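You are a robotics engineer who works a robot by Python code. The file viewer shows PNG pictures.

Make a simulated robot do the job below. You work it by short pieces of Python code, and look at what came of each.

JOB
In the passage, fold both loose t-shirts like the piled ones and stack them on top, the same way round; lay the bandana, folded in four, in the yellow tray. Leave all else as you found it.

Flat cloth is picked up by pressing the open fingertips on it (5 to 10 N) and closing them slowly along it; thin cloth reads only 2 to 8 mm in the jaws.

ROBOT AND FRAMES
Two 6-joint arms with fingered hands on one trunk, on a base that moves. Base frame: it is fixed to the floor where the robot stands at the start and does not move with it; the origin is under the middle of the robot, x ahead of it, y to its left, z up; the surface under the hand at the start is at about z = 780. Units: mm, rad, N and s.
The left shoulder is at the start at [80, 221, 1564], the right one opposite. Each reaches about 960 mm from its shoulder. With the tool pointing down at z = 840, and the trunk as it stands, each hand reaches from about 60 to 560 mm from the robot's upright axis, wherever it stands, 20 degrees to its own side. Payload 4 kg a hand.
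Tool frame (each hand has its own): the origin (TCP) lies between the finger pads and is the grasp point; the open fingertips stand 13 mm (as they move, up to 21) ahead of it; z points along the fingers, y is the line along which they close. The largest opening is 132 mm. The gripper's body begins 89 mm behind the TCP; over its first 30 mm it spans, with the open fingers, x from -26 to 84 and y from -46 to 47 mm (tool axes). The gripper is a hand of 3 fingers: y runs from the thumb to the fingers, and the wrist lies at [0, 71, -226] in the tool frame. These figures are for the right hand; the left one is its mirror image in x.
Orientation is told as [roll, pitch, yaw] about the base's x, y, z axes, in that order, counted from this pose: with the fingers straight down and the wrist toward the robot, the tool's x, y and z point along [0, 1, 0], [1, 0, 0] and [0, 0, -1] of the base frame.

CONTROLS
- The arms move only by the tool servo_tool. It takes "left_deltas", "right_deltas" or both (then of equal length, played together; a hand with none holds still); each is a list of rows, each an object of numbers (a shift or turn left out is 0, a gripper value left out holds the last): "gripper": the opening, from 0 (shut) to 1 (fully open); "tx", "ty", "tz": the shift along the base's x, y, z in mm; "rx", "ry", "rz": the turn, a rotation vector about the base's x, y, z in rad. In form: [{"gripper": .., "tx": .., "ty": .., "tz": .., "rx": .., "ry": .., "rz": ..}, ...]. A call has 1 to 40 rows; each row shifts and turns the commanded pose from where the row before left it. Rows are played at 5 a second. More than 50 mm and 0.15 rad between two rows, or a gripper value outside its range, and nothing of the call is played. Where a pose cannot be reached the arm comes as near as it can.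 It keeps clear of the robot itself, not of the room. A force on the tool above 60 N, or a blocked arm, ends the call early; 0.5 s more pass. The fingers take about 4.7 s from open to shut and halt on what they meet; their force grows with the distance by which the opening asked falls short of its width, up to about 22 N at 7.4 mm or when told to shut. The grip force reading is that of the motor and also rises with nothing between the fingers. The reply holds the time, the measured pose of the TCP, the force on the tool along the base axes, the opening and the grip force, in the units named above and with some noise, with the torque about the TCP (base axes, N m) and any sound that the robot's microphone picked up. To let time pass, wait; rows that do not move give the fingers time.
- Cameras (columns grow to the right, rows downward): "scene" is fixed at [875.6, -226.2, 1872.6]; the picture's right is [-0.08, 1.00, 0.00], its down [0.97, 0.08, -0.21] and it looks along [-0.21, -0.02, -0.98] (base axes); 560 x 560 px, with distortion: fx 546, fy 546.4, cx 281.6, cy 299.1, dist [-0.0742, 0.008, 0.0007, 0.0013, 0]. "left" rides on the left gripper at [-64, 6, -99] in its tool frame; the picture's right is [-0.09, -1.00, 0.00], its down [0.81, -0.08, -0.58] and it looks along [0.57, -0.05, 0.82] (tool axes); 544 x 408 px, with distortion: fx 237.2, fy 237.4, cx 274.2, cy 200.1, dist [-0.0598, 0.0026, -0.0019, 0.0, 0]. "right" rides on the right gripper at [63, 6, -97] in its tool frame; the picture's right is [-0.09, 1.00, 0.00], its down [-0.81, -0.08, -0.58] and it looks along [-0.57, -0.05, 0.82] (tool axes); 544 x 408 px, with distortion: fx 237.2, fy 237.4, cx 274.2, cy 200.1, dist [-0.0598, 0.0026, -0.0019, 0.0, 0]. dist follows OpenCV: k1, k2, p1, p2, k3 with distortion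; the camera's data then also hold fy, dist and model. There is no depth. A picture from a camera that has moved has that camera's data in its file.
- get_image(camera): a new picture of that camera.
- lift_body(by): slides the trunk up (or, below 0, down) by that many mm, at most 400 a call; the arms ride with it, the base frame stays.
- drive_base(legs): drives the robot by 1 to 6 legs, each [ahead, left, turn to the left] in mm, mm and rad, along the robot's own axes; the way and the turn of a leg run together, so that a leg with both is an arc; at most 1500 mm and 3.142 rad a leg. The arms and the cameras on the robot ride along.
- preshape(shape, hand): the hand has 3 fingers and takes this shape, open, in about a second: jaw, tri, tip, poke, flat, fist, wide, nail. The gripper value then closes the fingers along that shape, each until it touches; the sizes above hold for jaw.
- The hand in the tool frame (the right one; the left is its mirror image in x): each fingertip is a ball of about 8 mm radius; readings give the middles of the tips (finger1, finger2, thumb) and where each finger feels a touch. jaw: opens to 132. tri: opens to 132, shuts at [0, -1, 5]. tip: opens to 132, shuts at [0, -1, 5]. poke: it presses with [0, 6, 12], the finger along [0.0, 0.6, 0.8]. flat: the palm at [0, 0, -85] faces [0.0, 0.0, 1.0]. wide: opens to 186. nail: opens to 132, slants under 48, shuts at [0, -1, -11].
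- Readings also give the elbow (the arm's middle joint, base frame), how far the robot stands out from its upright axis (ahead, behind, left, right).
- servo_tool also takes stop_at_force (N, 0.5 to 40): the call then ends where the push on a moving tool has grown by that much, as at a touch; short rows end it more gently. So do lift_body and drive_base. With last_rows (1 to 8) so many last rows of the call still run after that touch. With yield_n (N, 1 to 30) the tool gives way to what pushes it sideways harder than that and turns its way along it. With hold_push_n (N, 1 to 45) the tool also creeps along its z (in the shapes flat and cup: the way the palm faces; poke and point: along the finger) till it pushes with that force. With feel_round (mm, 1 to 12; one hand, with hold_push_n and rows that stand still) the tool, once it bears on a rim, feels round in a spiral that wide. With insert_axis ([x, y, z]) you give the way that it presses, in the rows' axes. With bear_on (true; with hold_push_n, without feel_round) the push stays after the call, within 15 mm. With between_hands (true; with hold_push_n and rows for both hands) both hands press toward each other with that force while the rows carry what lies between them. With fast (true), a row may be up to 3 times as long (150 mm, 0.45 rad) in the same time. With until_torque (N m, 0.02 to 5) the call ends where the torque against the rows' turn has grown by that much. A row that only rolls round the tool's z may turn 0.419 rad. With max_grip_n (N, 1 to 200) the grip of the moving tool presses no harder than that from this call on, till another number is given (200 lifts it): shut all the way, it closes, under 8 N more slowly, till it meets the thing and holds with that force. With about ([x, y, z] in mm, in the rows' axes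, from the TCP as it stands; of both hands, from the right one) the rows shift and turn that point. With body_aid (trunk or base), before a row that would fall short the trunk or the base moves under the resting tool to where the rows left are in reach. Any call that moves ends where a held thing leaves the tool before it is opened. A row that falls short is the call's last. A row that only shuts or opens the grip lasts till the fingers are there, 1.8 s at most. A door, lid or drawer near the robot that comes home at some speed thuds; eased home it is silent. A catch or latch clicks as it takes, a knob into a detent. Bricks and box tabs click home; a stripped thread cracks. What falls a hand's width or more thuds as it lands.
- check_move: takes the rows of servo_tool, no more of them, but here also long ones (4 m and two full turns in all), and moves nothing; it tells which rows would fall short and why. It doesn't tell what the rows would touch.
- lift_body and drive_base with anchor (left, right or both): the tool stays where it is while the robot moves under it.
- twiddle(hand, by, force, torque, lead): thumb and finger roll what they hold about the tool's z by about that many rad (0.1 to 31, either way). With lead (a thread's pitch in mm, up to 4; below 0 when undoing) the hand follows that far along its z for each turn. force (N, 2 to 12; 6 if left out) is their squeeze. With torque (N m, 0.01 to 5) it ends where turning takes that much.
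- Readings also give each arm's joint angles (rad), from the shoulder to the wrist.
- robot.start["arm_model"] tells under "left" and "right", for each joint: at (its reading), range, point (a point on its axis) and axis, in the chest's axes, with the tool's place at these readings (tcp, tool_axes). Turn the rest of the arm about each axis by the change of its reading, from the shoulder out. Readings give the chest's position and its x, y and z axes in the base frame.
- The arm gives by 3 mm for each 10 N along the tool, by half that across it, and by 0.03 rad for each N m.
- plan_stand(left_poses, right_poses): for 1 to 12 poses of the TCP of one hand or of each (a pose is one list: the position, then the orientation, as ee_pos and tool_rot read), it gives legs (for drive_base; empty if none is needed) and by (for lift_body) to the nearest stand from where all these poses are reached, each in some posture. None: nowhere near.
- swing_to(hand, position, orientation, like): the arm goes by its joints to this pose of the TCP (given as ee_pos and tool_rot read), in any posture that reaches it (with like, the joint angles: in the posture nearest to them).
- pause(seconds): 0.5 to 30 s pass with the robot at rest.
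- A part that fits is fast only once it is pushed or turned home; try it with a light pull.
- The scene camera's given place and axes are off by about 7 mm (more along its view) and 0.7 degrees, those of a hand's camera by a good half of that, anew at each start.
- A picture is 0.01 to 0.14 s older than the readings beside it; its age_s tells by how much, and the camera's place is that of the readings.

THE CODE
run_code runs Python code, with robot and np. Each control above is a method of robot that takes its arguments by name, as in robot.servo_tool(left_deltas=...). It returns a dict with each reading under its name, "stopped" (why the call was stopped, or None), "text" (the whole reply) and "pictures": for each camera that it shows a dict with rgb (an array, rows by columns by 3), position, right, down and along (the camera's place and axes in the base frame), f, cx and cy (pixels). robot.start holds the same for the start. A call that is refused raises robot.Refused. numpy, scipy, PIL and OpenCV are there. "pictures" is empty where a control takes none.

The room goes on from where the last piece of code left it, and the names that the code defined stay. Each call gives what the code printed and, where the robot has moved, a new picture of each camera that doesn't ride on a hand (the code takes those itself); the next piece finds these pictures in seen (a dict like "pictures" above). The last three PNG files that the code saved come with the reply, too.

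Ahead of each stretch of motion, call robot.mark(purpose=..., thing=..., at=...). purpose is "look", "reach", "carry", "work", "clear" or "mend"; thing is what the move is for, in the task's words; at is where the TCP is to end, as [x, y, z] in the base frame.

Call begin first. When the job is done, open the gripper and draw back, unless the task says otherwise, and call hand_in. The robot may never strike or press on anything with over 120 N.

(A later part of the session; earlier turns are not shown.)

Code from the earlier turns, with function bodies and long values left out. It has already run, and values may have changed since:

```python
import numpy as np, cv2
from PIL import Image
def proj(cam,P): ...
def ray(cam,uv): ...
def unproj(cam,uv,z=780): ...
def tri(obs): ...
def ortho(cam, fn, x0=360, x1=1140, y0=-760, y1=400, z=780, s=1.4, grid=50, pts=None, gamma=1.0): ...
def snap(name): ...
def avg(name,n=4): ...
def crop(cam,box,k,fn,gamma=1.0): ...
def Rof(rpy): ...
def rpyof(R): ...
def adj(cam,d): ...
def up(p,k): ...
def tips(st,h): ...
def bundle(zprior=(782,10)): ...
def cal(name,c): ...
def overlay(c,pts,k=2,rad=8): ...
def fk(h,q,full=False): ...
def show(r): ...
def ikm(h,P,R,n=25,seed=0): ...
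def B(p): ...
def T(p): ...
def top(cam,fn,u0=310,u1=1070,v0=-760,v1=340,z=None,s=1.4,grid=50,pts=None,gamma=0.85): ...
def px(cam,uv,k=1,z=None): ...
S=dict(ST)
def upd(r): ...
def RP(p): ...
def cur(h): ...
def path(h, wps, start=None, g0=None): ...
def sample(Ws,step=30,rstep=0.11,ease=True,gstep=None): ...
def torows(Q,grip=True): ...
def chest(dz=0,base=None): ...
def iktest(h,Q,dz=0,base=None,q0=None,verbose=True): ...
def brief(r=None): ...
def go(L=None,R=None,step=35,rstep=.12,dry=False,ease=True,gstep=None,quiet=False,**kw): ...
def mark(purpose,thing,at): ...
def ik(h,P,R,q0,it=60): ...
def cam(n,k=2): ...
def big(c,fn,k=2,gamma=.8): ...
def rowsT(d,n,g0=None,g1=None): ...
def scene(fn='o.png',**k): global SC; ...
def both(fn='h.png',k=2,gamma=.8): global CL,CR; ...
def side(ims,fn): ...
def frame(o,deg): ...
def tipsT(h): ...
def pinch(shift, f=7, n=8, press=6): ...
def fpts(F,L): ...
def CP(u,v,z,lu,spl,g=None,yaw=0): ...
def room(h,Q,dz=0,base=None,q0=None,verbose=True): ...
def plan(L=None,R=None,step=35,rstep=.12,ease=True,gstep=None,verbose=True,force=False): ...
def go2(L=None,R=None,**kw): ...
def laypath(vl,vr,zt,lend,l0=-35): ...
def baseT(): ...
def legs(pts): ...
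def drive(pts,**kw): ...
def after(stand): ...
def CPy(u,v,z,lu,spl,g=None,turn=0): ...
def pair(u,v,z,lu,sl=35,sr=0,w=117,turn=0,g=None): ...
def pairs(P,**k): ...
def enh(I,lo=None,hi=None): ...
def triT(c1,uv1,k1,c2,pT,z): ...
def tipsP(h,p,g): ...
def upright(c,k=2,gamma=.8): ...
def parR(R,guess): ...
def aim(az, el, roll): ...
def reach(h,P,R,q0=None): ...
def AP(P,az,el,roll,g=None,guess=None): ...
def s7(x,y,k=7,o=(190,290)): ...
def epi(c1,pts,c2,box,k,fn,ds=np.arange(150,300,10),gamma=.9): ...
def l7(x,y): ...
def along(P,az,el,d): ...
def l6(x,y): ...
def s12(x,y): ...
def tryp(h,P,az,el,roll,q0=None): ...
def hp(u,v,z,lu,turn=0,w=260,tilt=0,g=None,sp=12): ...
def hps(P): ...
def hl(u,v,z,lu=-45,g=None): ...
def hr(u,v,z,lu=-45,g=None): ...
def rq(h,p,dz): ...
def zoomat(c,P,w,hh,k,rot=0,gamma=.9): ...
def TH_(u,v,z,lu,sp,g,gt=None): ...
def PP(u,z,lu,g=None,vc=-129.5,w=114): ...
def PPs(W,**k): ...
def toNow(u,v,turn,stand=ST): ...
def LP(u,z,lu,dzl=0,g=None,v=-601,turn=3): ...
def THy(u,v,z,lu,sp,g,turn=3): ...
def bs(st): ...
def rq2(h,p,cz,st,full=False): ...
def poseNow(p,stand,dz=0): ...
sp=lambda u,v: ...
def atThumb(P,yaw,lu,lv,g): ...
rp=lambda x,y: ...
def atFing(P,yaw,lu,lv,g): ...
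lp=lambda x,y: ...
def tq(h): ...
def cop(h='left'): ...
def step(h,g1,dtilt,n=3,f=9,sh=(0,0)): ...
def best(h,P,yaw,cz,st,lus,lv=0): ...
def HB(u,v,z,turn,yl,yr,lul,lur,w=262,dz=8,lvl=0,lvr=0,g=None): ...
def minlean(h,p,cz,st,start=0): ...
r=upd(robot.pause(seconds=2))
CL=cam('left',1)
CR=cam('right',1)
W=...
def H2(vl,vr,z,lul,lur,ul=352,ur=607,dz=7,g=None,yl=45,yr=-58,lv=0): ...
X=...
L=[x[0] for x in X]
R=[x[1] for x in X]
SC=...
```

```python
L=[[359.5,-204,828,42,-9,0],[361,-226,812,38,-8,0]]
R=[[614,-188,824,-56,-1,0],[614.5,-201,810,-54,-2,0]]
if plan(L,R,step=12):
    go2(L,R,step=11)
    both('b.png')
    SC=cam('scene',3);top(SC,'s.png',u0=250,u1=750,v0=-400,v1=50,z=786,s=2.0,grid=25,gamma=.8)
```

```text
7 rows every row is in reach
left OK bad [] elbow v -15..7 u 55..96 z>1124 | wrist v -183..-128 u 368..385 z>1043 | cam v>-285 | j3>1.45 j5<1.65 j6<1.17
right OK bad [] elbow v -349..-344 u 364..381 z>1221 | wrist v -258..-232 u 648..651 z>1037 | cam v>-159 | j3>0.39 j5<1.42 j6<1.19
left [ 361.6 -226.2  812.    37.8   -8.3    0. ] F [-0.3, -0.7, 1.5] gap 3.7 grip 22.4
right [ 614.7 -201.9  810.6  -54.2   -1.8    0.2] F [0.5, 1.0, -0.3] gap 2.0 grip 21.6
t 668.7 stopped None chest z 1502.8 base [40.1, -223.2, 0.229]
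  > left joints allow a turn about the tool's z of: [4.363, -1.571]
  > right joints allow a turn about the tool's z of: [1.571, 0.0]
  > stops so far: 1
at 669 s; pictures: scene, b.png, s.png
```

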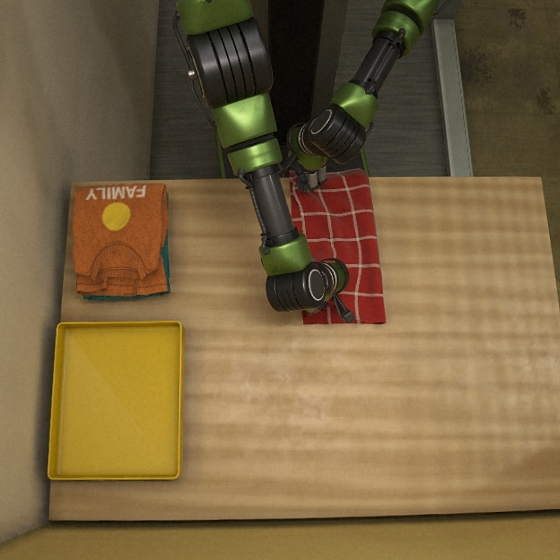

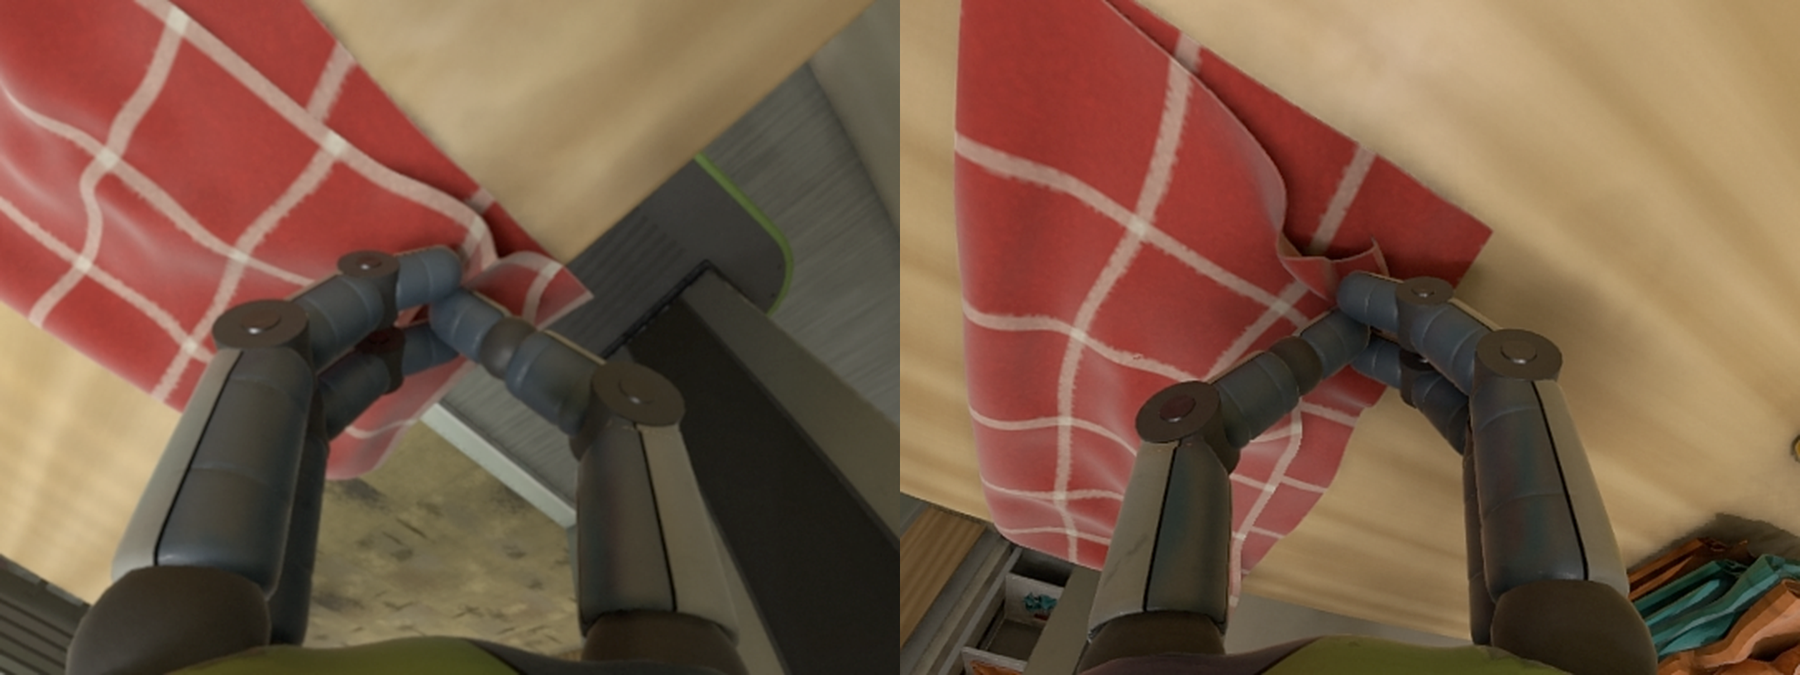

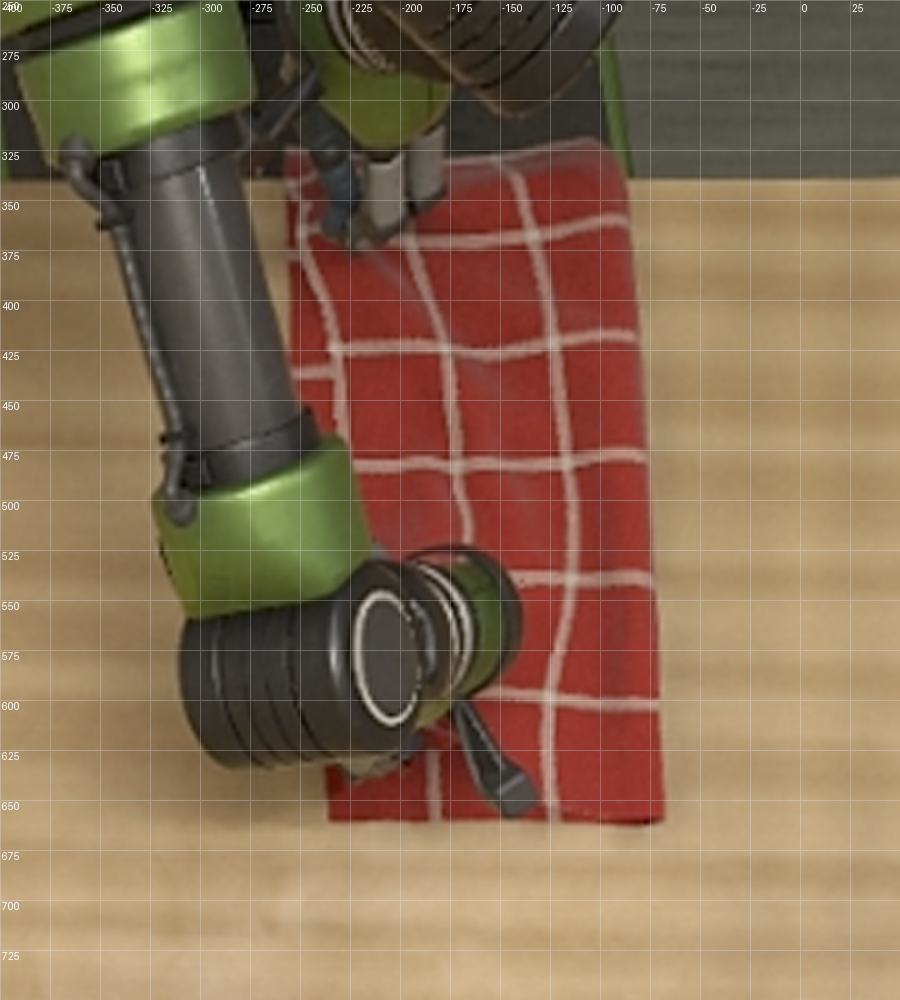

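```python
mark('clear','bandana, folded in half',[600,-205,860])
L=[[362,-226,812,38,-8,0,12],[361,-228,816,38,-8,0,26],[356,-226,850,34,-14,3,36]]
R=[[614,-201,810,-54,-2,0,12],[613,-202,814,-54,-3,0,26],[604,-210,852,-52,-8,0,36]]
if plan(L,R,step=14,gstep=5.5):
    go2(L,R,step=14,gstep=5.5)
    both('b.png')
    SC=cam('scene',3);top(SC,'s.png',u0=250,u1=750,v0=-400,v1=50,z=786,s=2.0,grid=25,gamma=.8)
```

```text
10 rows every row is in reach
left OK bad [] elbow v -16..2 u 66..96 z>1124 | wrist v -184..-174 u 359..386 z>1043 | cam v>-287 | j3>1.45 j5<1.64 j6<1.14
right OK bad [] elbow v -375..-349 u 302..381 z>1171 | wrist v -266..-258 u 616..649 z>1037 | cam v>-165 | j3>0.39 j5<1.55 j6<1.15
left [ 355.9 -225.5  850.    33.8  -13.9    2.8] F [0.5, -1.6, 0.7] gap 35.7 grip 0.1
right [ 603.8 -209.6  852.   -51.9   -8.1   -0.1] F [0.1, 0.5, -0.9] gap 35.0 grip 0.0
t 671.3 stopped None chest z 1502.8 base [40.1, -223.2, 0.229]
  > left joints allow a turn about the tool's z of: [1.047, -1.571]
  > right joints allow a turn about the tool's z of: [1.571, -4.363]
  > stops so far: 1
at 671 s; pictures: scene, b.png, s.png
```

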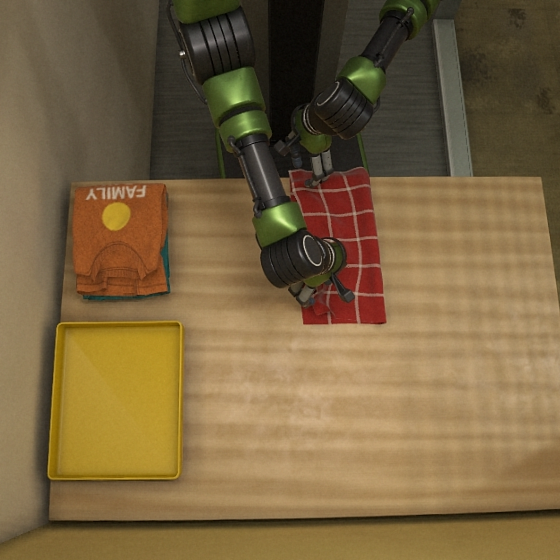

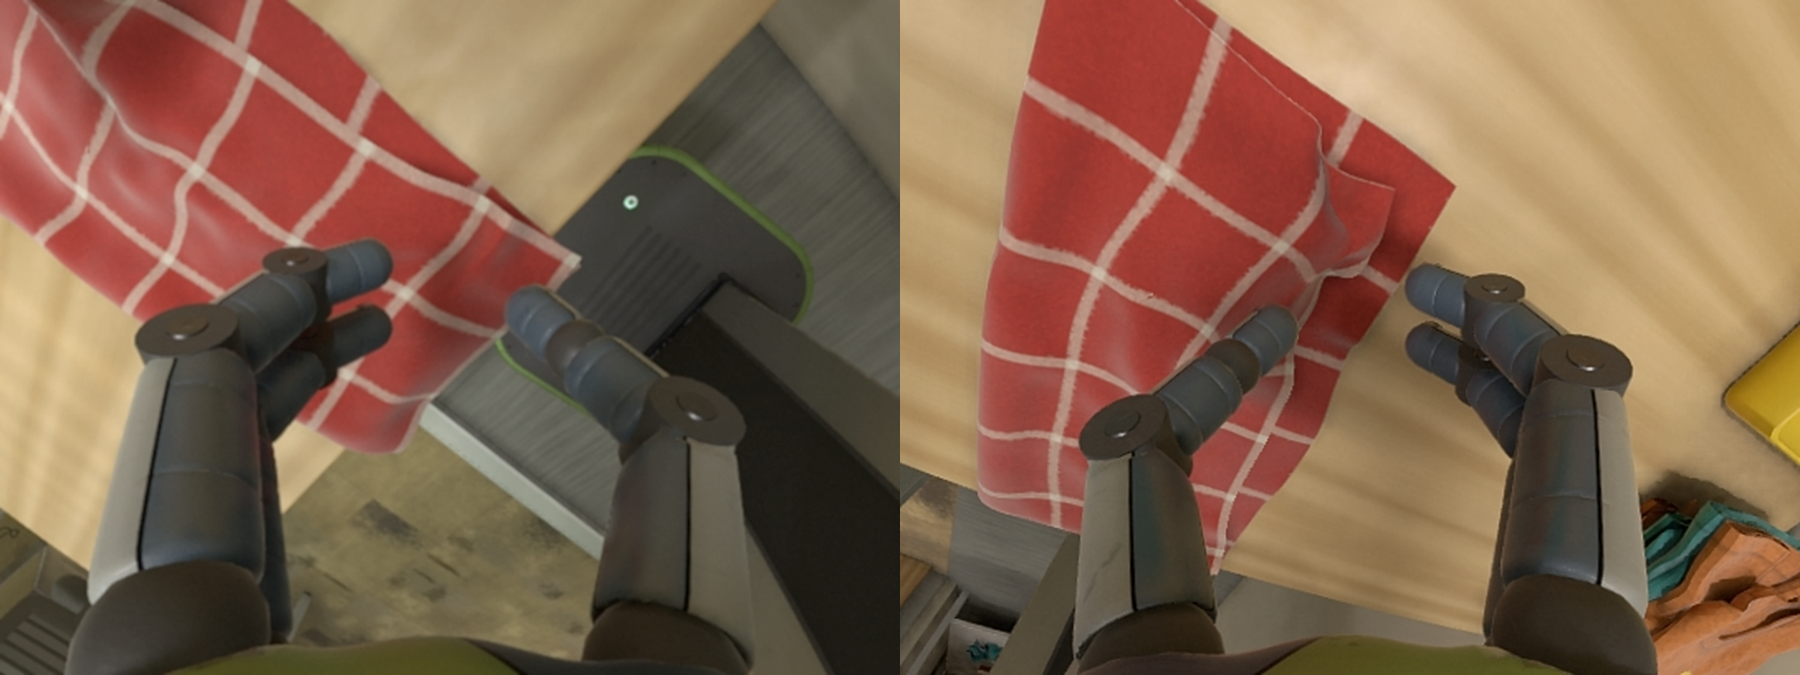

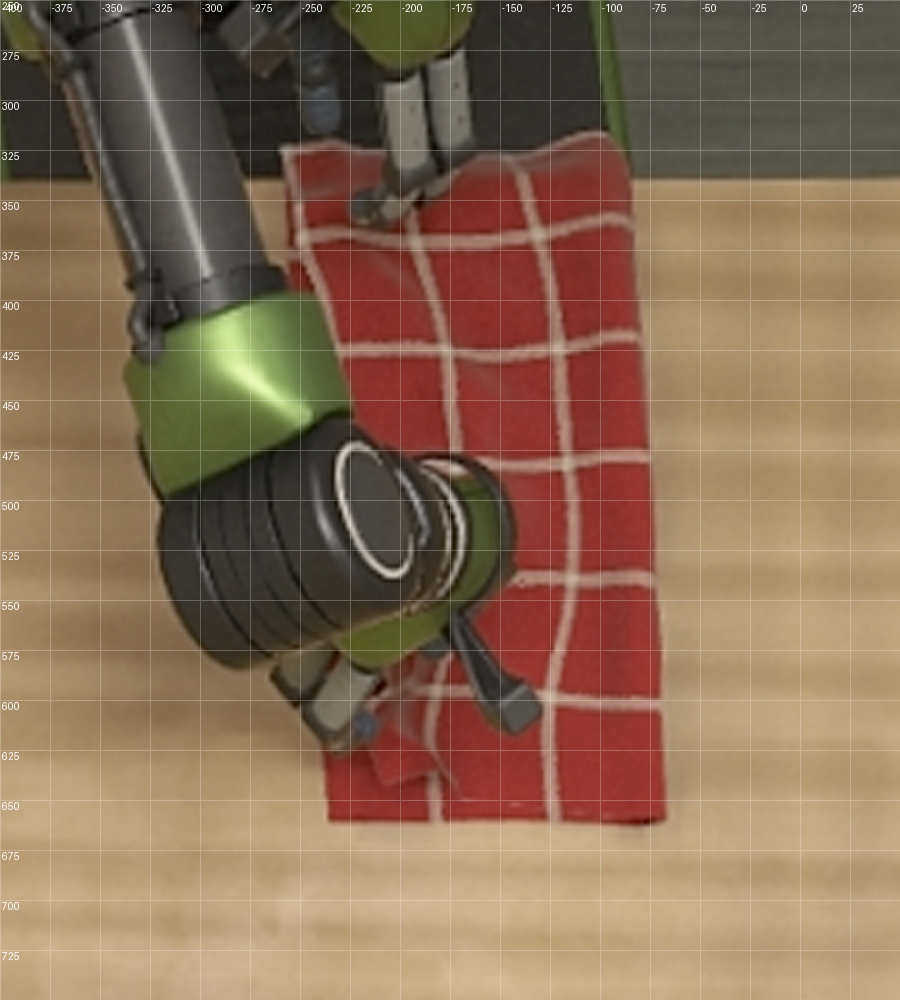

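```python
def FG(u,v,z,lu,sp,g):
    p=CP(0,0,0,lu,sp,g);off=T(RP(p)@np.array([0,g/2+8,5]));p[:3]=list(np.array([u,v,z])-off);return p
vl,vr=-112,-237
Lp=FG(322,vl,812,-60,14,54);Rp=FG(322,vr,812,-60,-14,54)
L=[[345,-190,872,26,-24,7,42],CP(318,-135,868,-40,12,50,12),CP(298,-114,835,-52,14,54,3),CP(294,vl,805,-57,14,54),Lp]
R=[[570,-235,885,-42,-16,-3,42],[480,-275,905,-25,-30,-9,48],CP(375,-275,890,-44,-14,54,-8),CP(298,-245,830,-55,-14,54),Rp]
print(np.round(np.array([Lp,Rp],float)))
if plan(L,R,step=32,rstep=.13):
    mark('reach','half-folded bandana, short end',[327,-175,786])
    go2(L,R,step=32,rstep=.13)
    both('b.png');print(tipsT('left'),tipsT('right'))
    SC=cam('scene',3);top(SC,'s.png',u0=250,u1=750,v0=-400,v1=50,z=786,s=2.0,grid=25,gamma=.8)
```

```text
[[ 300. -111.  784.   -8.  -59.   17.   54.]
 [ 300. -238.  784.    8.  -59.  -17.   54.]]
16 rows every row is in reach
left OK bad [] elbow v 2..110 u -101..67 z>1124 | wrist v -175..-56 u 146..359 z>955 | cam v>-283 | j3>1.60 j5<1.64 j6<1.09
right OK bad [] elbow v -606..-375 u -5..302 z>1124 | wrist v -342..-266 u 146..615 z>955 | cam v>-223 | j3>1.01 j5<1.72 j6<1.49
left [ 300.1 -110.3  783.8   -8.   -58.6   16.9] F [3.3, -2.3, 2.3] gap 53.0 grip 0.1
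right [ 301.  -238.3  784.1    8.3  -58.7  -16.8] F [-2.8, 1.9, 1.6] gap 53.0 grip 0.0
t 675.8 stopped None chest z 1502.8 base [40.1, -223.2, 0.229]
  > left joints allow a turn about the tool's z of: [3.665, -2.269]
  > right joints allow a turn about the tool's z of: [0.698, -5.061]
  > stops so far: 1
[[ 318.93  -122.765  813.005]
 [ 323.391 -100.04   809.575]
 [ 285.989 -111.294  750.593]] [[ 320.916 -224.974  813.468]
 [ 324.905 -248.481  811.365]
 [ 286.908 -237.61   751.624]]
at 676 s; pictures: scene, b.png, s.png
```

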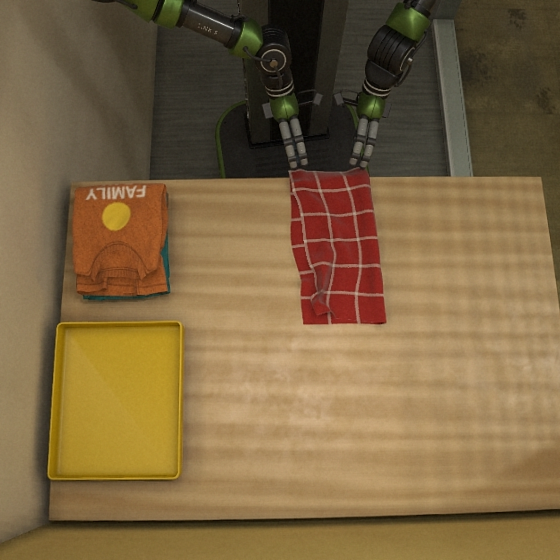

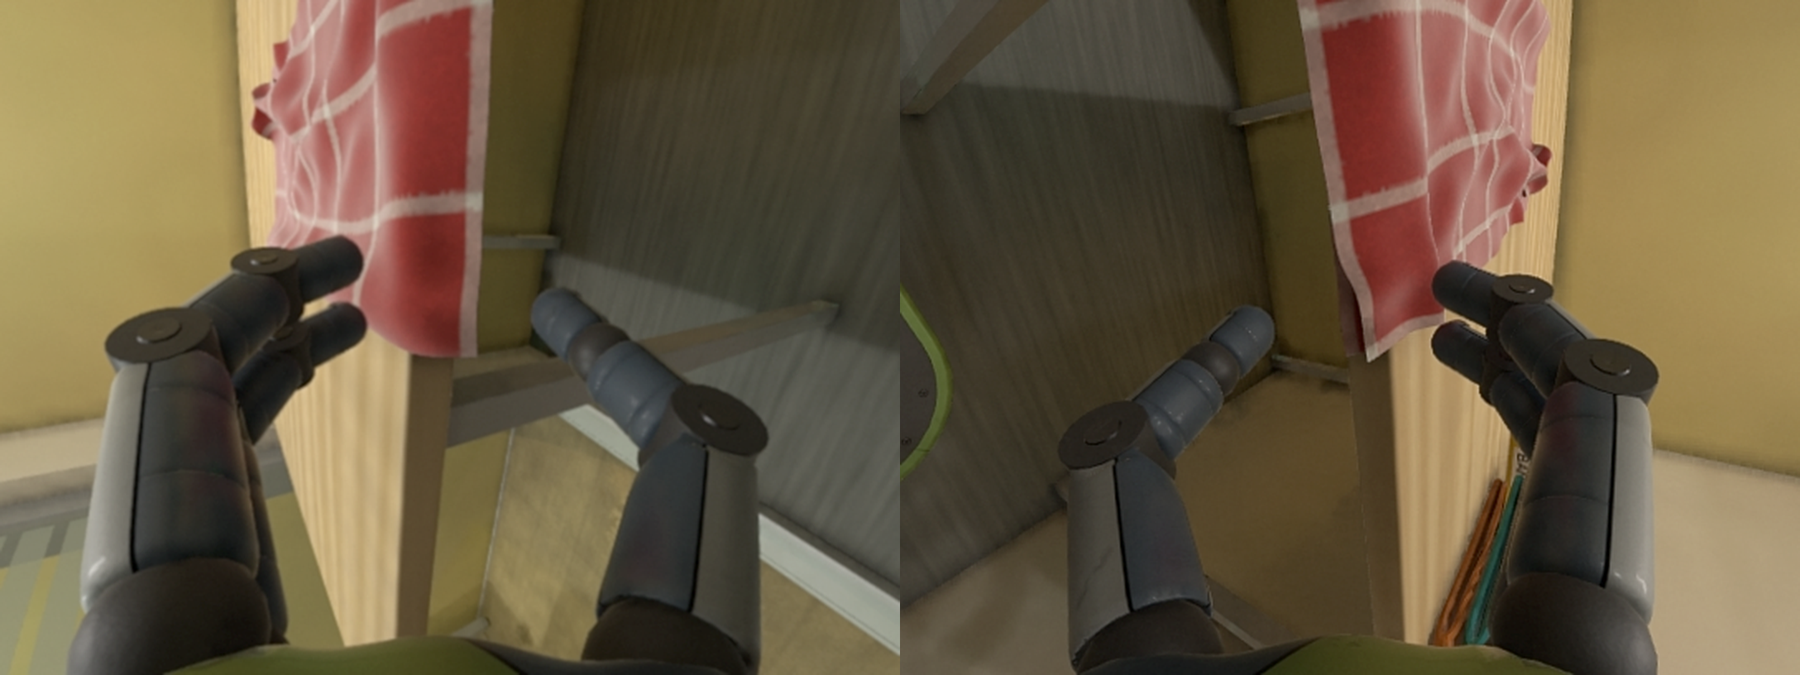

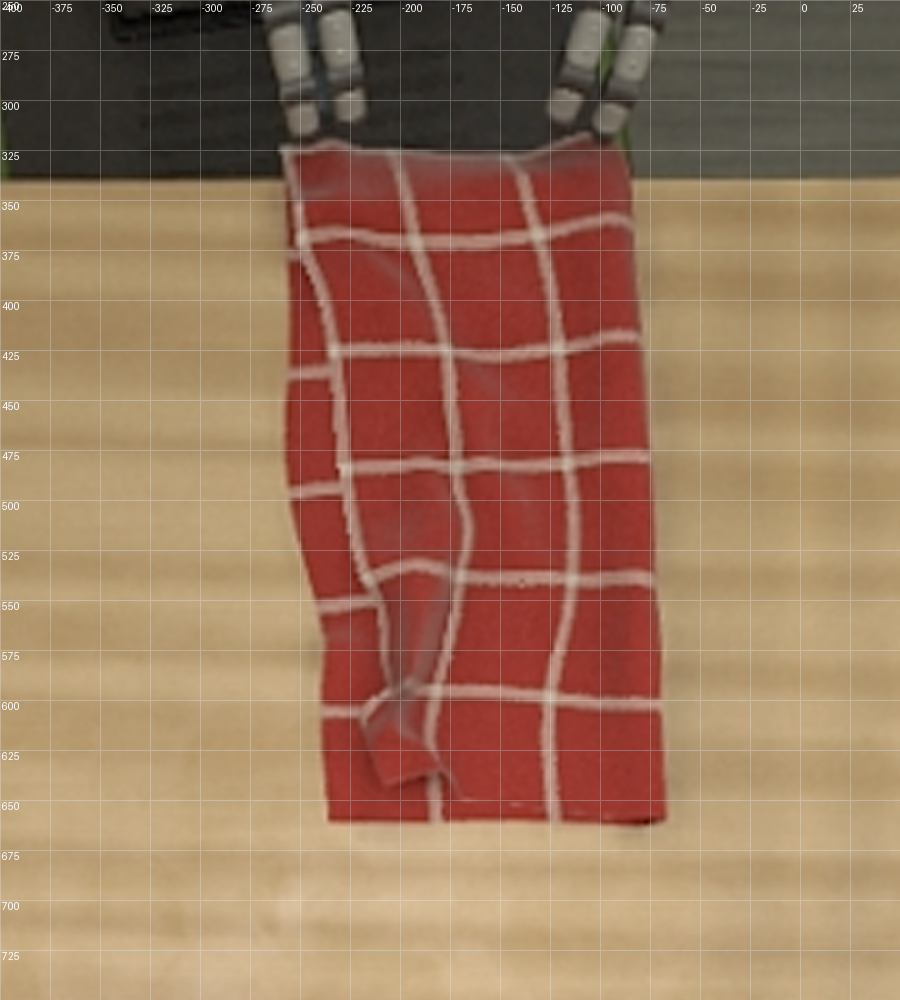

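```python
W=[(345,806),(356,797),(356,791.8)]
go2([FG(u,vl,z,-60,14,54) for u,z in W],[FG(u,vr,z,-60,-14,54) for u,z in W],step=9)
print(tipsT('left'),tipsT('right'))
```

```text
left [ 334.8 -110.6  764.6   -8.   -58.7   16.9] F [4.0, -2.5, 2.1] gap 53.0 grip 0.2
right [ 334.5 -238.3  763.7    8.4  -58.6  -17. ] F [-2.7, 1.5, 1.3] gap 53.0 grip 0.1
t 677.5 stopped None chest z 1502.8 base [40.1, -223.2, 0.229]
  > left joints allow a turn about the tool's z of: [3.316, -2.443]
  > right joints allow a turn about the tool's z of: [0.873, -4.712]
  > stops so far: 1
[[ 353.576 -123.03   793.843]
 [ 358.043 -100.306  790.421]
 [ 320.76  -111.559  731.365]] [[ 354.307 -224.989  793.068]
 [ 358.342 -248.487  790.965]
 [ 320.324 -237.693  731.224]]
at 677 s; pictures: scene
```

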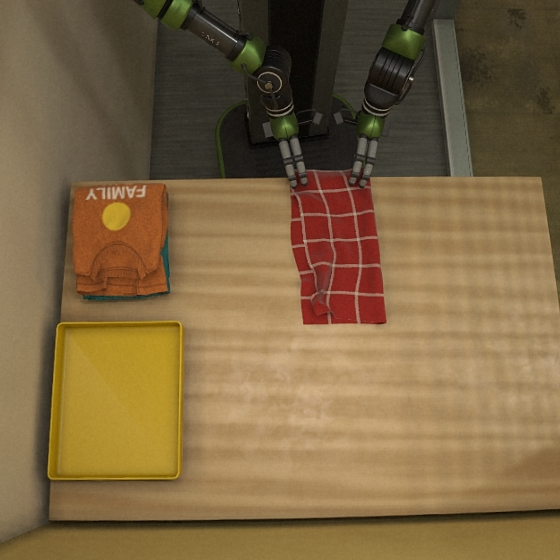

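```python
r=upd(robot.servo_tool(left_deltas=rowsT([0,0,-2.2],1),right_deltas=rowsT([0,0,-2.4],1)));brief(r);print(tipsT('left')[:,2],tipsT('right')[:,2])
dl=S['left_contact_force'][2]-2.1;dr=S['right_contact_force'][2]-1.3
if dl>.8 and dr>.8:
    r=upd(robot.servo_tool(left_deltas=rowsT([-16,0,0],4),right_deltas=rowsT([-16,0,0],4)));brief(r)
    both('b.png');print(tipsT('left'),tipsT('right'))
    SC=cam('scene',3);top(SC,'s.png',u0=250,u1=750,v0=-400,v1=50,z=786,s=2.0,grid=25,gamma=.8)
```

```text
left [ 335.  -110.7  762.2   -8.   -58.6   16.9] F [4.0, -2.7, 2.8] gap 53.4 grip 0.1
right [ 334.5 -238.2  761.8    8.3  -58.8  -17. ] F [-3.1, 1.5, 2.2] gap 53.4 grip 0.0
t 678.1 stopped None chest z 1502.8 base [40.1, -223.2, 0.229]
  > left joints allow a turn about the tool's z of: [3.316, -2.443]
  > right joints allow a turn about the tool's z of: [0.873, -4.712]
  > stops so far: 1
[791.405 788.487 728.993] [791.221 788.726 729.296]
at 678 s; pictures: scene
```

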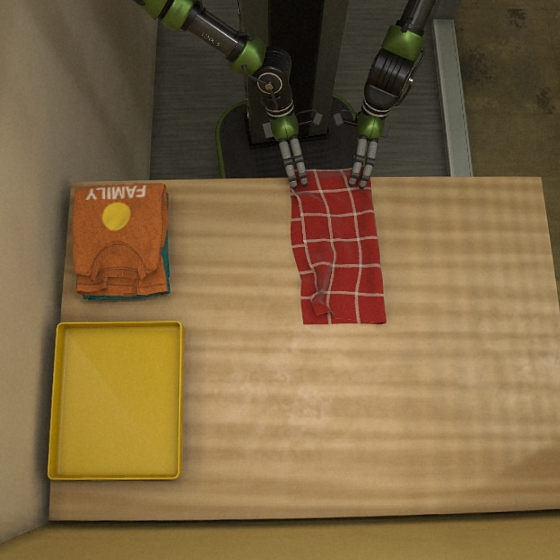

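```python
rows=rowsT([0,0,-1.2],1)+rowsT([-16,0,0],4)
r=upd(robot.servo_tool(left_deltas=rows,right_deltas=rows));brief(r)
both('b.png');print(tipsT('left'),tipsT('right'))
SC=cam('scene',3);top(SC,'s.png',u0=250,u1=750,v0=-400,v1=50,z=786,s=2.0,grid=25,gamma=.8)
```

```text
left [ 319.4 -110.7  761.    -7.9  -58.7   16.8] F [4.9, -2.0, 3.7] gap 53.7 grip 0.1
right [ 319.2 -237.4  760.5    8.3  -58.8  -16.9] F [-1.2, 1.9, 4.5] gap 54.1 grip 0.2
t 679.6 stopped None chest z 1502.9 base [40.1, -223.2, 0.229]
  > left joints allow a turn about the tool's z of: [3.491, -2.443]
  > right joints allow a turn about the tool's z of: [0.698, -5.236]
  > stops so far: 1
[[ 338.237 -123.081  790.243]
 [ 343.64  -100.367  788.333]
 [ 305.398 -111.675  727.765]] [[ 338.967 -224.12   789.928]
 [ 343.873 -247.43   788.697]
 [ 305.145 -236.756  727.981]]
at 680 s; pictures: scene, b.png, s.png
```

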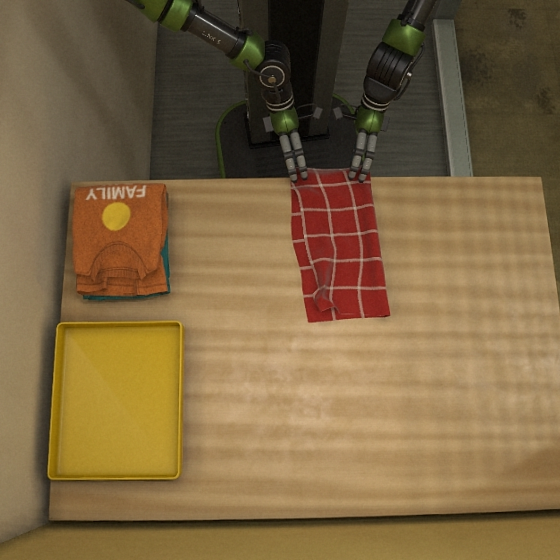

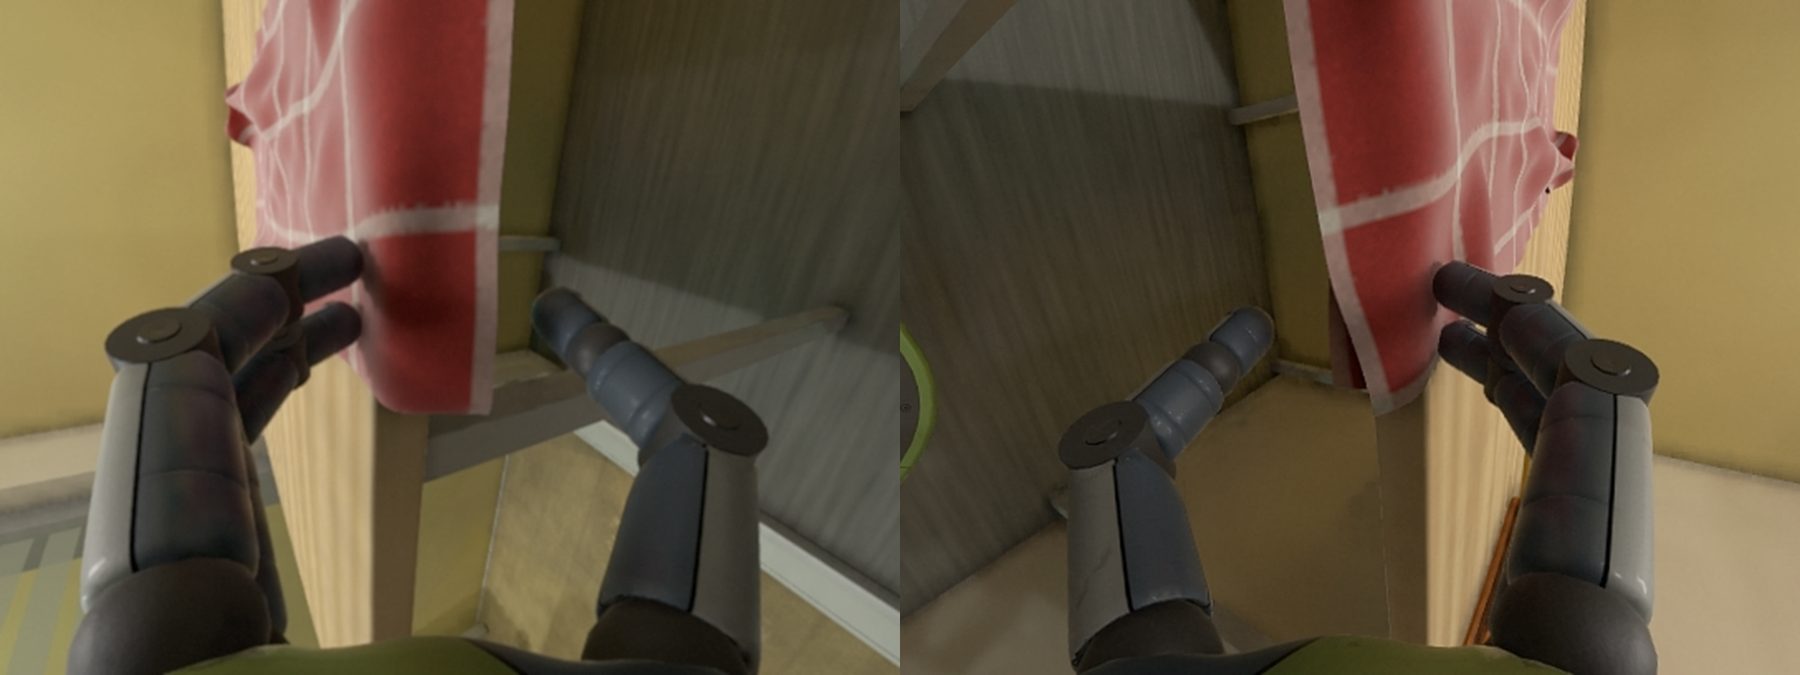

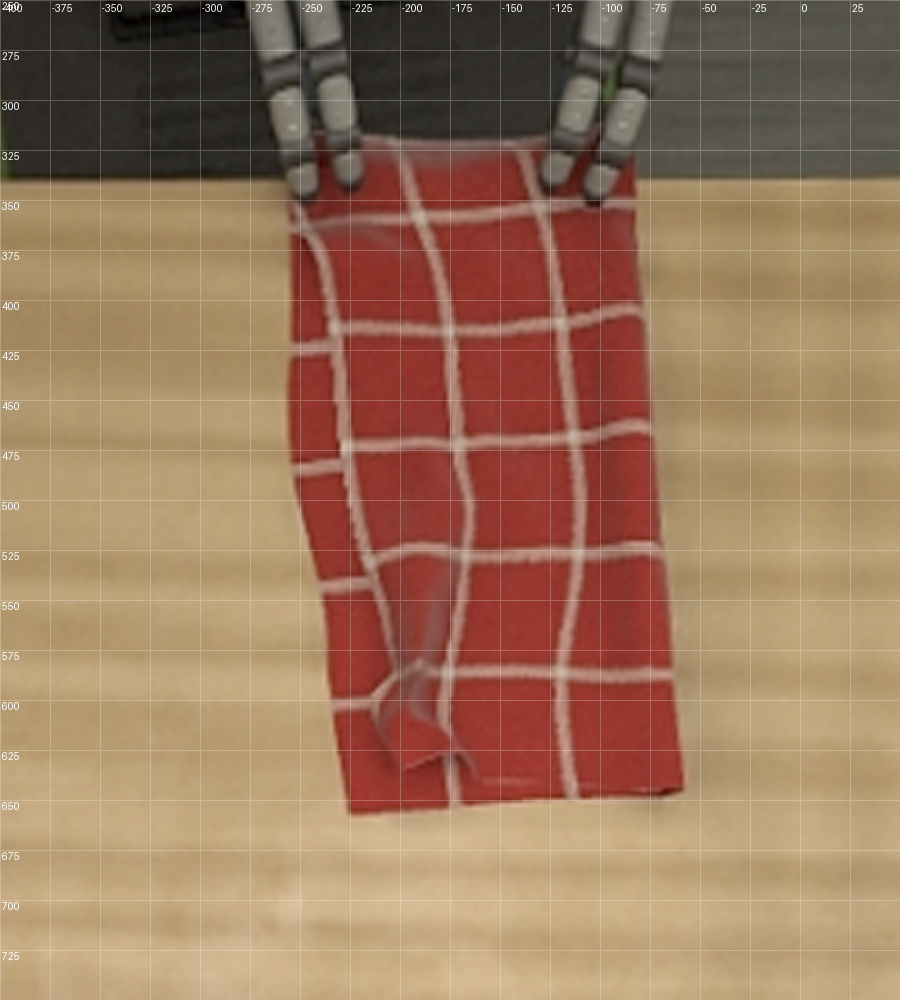

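```python
import inspect
print(cur('left'), cur('right'))
print(tipsT('left'), tipsT('right'))
```

```text
[ 319.413 -110.688  761.      -7.935  -58.748   16.811] [ 319.186 -237.432  760.5      8.289  -58.834  -16.856]
[[ 338.237 -123.081  790.243]
 [ 343.64  -100.367  788.333]
 [ 305.398 -111.675  727.765]] [[ 338.967 -224.12   789.928]
 [ 343.873 -247.43   788.697]
 [ 305.145 -236.756  727.981]]
at 680 s; pictures: none, as the robot has not moved
```

```python
both('h.png')
scene('o.png',u0=250,u1=1050,v0=-760,v1=100,s=1.3)
```

```text
at 680 s; pictures: h.png, o.png
```

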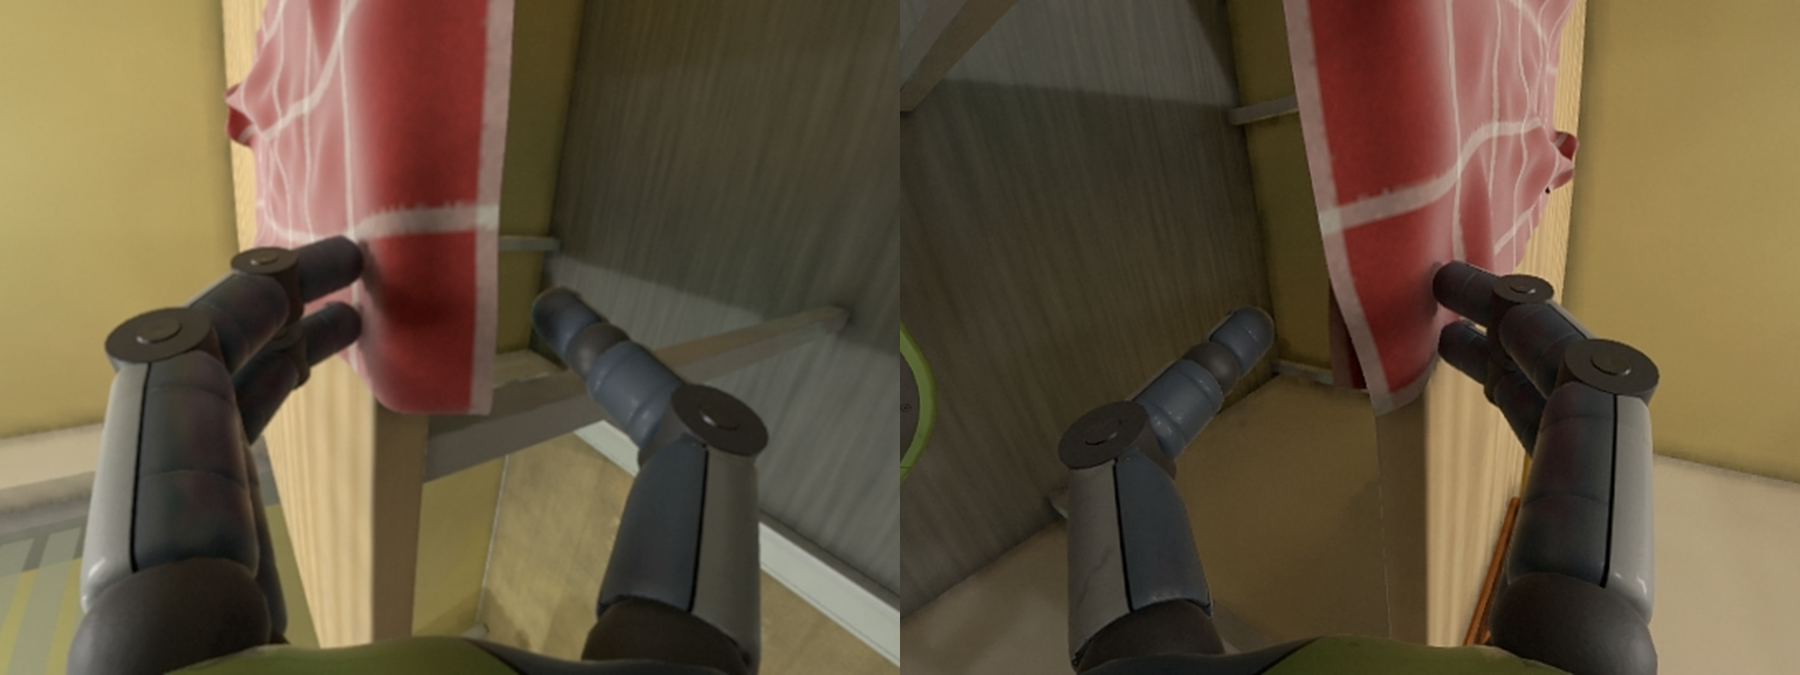

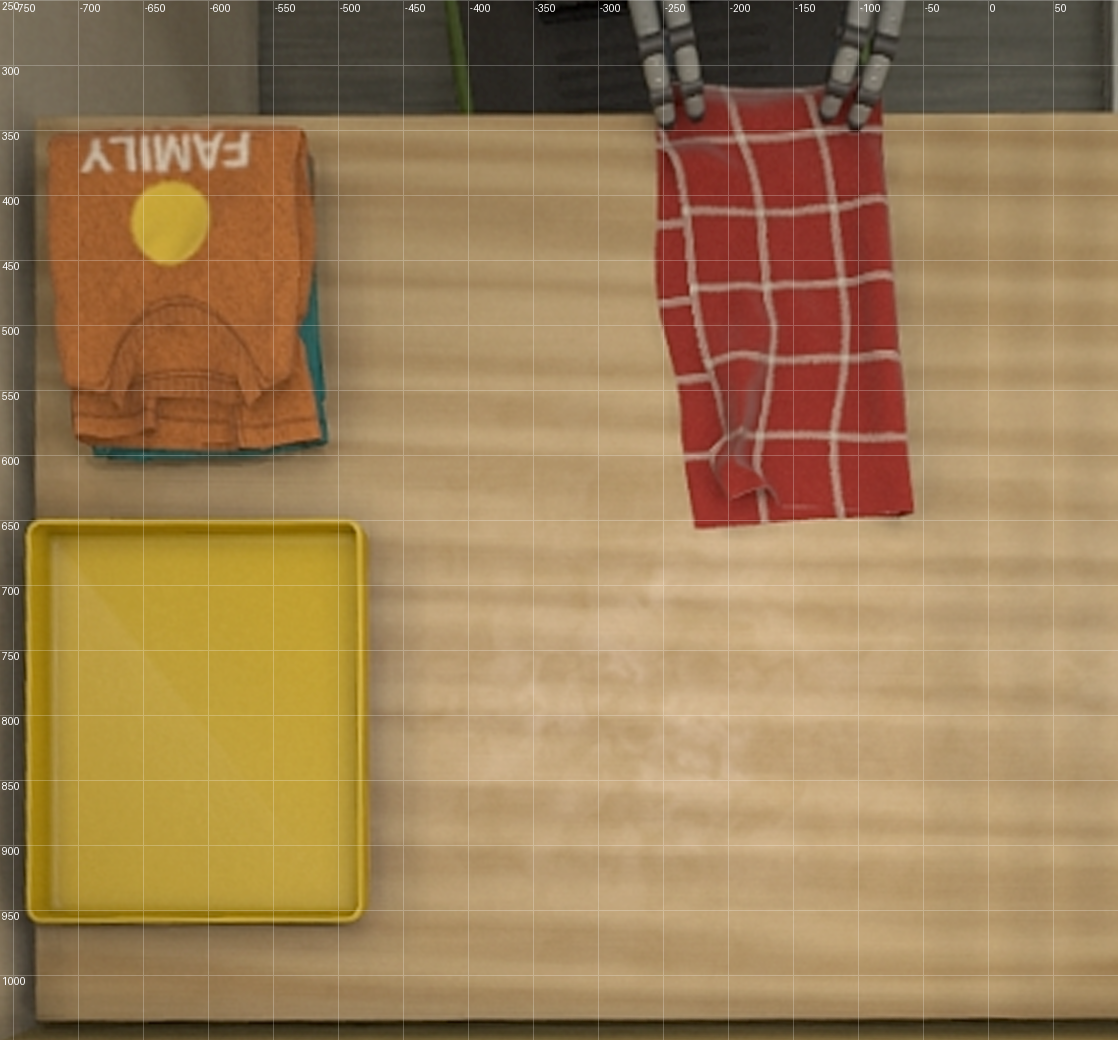

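```python
vl,vr=-112,-237
wp=[(316,733,62),(332,733,68),(329.5,748,58),(327,764,44),(326.5,779,28),(326,787,18)]
L=[TH_(u,vl,z,-60,14,g) for u,z,g in wp];R=[TH_(u,vr,z,-60,-14,g) for u,z,g in wp]
for p in L: 
    print(np.round(p,1), (np.array(p[:3])+T(RP(p)@np.array([0,p[6]/2+8,5]))).round(1))
print(plan(L,R,step=10,gstep=6))
```

```text
[ 332.2 -110.9  769.8   -8.1  -58.6   16.9   62. ] [ 355.9 -112.1  801.2]
[ 349.7 -110.9  772.4   -8.1  -58.6   16.9   68. ] [ 374.9 -112.1  806.4]
[ 344.7 -110.9  783.1   -8.1  -58.6   16.9   58. ] [ 367.4 -112.1  812.7]
[ 338.7 -110.9  793.    -8.1  -58.6   16.9   44. ] [ 357.9 -112.1  816.6]
[ 334.2 -110.9  801.1   -8.1  -58.6   16.9   28. ] [ 349.4 -112.1  817.7]
[ 331.2 -110.9  804.8   -8.1  -58.6   16.9   18. ] [ 343.9 -112.1  817.1]
14 rows every row is in reach
left OK bad [] elbow v 57..77 u -80..-57 z>1148 | wrist v -56..-56 u 165..194 z>931 | cam v>-164 | j3>1.48 j5<0.73 j6<0.34
right OK bad [] elbow v -572..-546 u 76..99 z>1144 | wrist v -293..-292 u 164..195 z>931 | cam v>-185 | j3>1.44 j5<0.87 j6<1.39
True
at 680 s; pictures: scene
```

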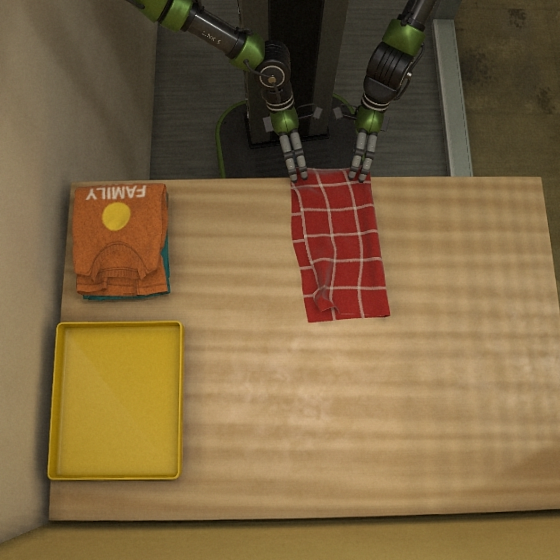

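```python
wp=[(314,734,62),(332,734,66),(329.5,748,58),(327,764,44),(326.5,779,28),(326,787,18)]
L=[TH_(u,vl,z,-60,14,g) for u,z,g in wp];R=[TH_(u,vr,z,-60,-14,g) for u,z,g in wp]
mark('reach','bandana',L[-1])
r=go2(L,R,step=10,gstep=4.5)
print(tipsT('left').round(1),tipsT('right').round(1))
both('h.png')
```

```text
left [ 330.4 -110.9  803.8   -8.1  -58.5   16.8] F [3.8, -2.2, 2.1] gap 15.0 grip 0.1
right [ 330.  -238.6  804.5    8.   -58.3  -17.2] F [-2.6, 1.9, 0.8] gap 19.0 grip 0.1
t 684.4 stopped None chest z 1502.8 base [40.1, -223.2, 0.229]
  > left joints allow a turn about the tool's z of: [3.491, -2.443]
  > right joints allow a turn about the tool's z of: [3.665, -5.236]
  > stops so far: 1
[[ 337.9 -123.8  814. ]
 [ 343.  -100.7  810.7]
 [ 325.8 -110.7  793. ]] [[ 339.5 -225.6  818.6]
 [ 345.6 -249.2  815.2]
 [ 324.8 -238.2  787.4]]
at 684 s; pictures: scene, h.png
```

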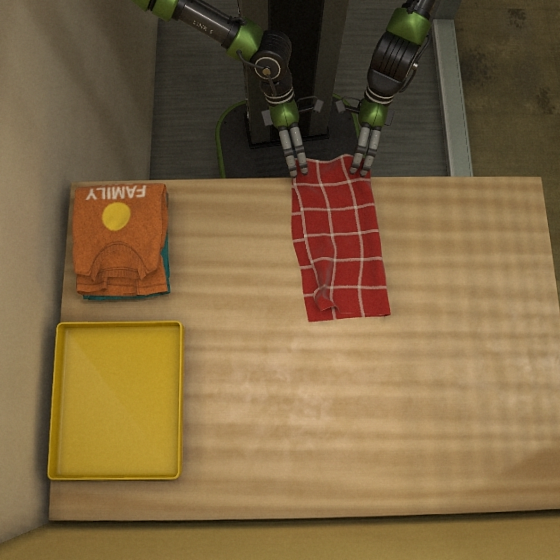

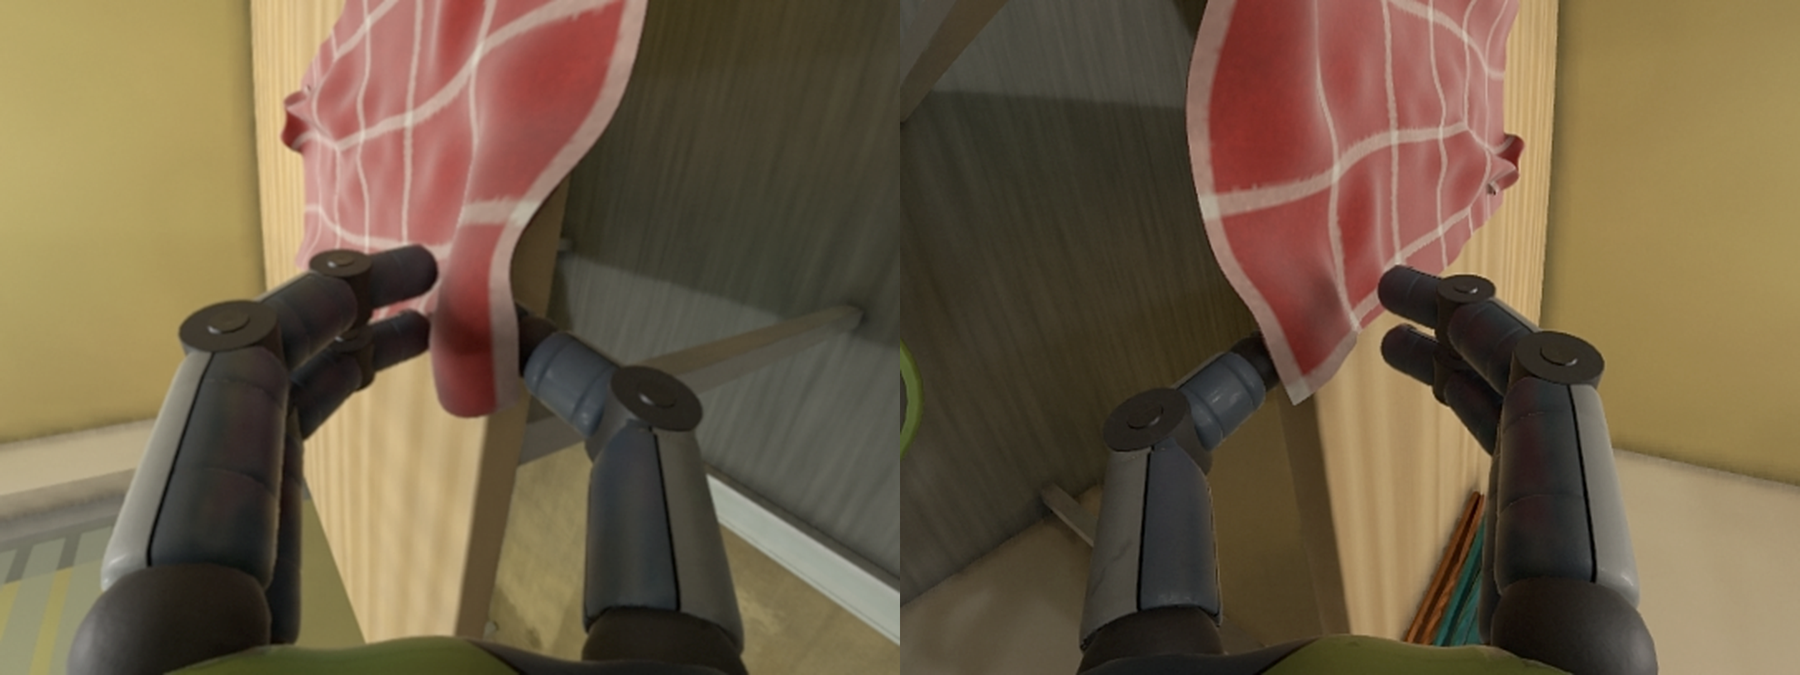

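```python
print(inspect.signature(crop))
CL=cam('left',4);CR=cam('right',4)
def zz(c,x0,y0,x1,y1,k=6,g=.6):
    a=np.clip(c['rgb'][y0:y1,x0:x1].astype(float)/255,0,1)**g
    return Image.fromarray((a*255).astype(np.uint8)).resize(((x1-x0)*k,(y1-y0)*k),Image.BICUBIC)
a=zz(CL,230,120,380,280);b=zz(CR,150,120,300,280)
I=Image.new('RGB',(a.width*2,a.height));I.paste(a,(0,0));I.paste(b,(a.width,0));I.save('z.png')
scene('o.png',u0=270,u1=420,v0=-300,v1=-40,s=5,z=795,grid=25)
```

```text
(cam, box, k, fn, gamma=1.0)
at 684 s; pictures: z.png, o.png
```

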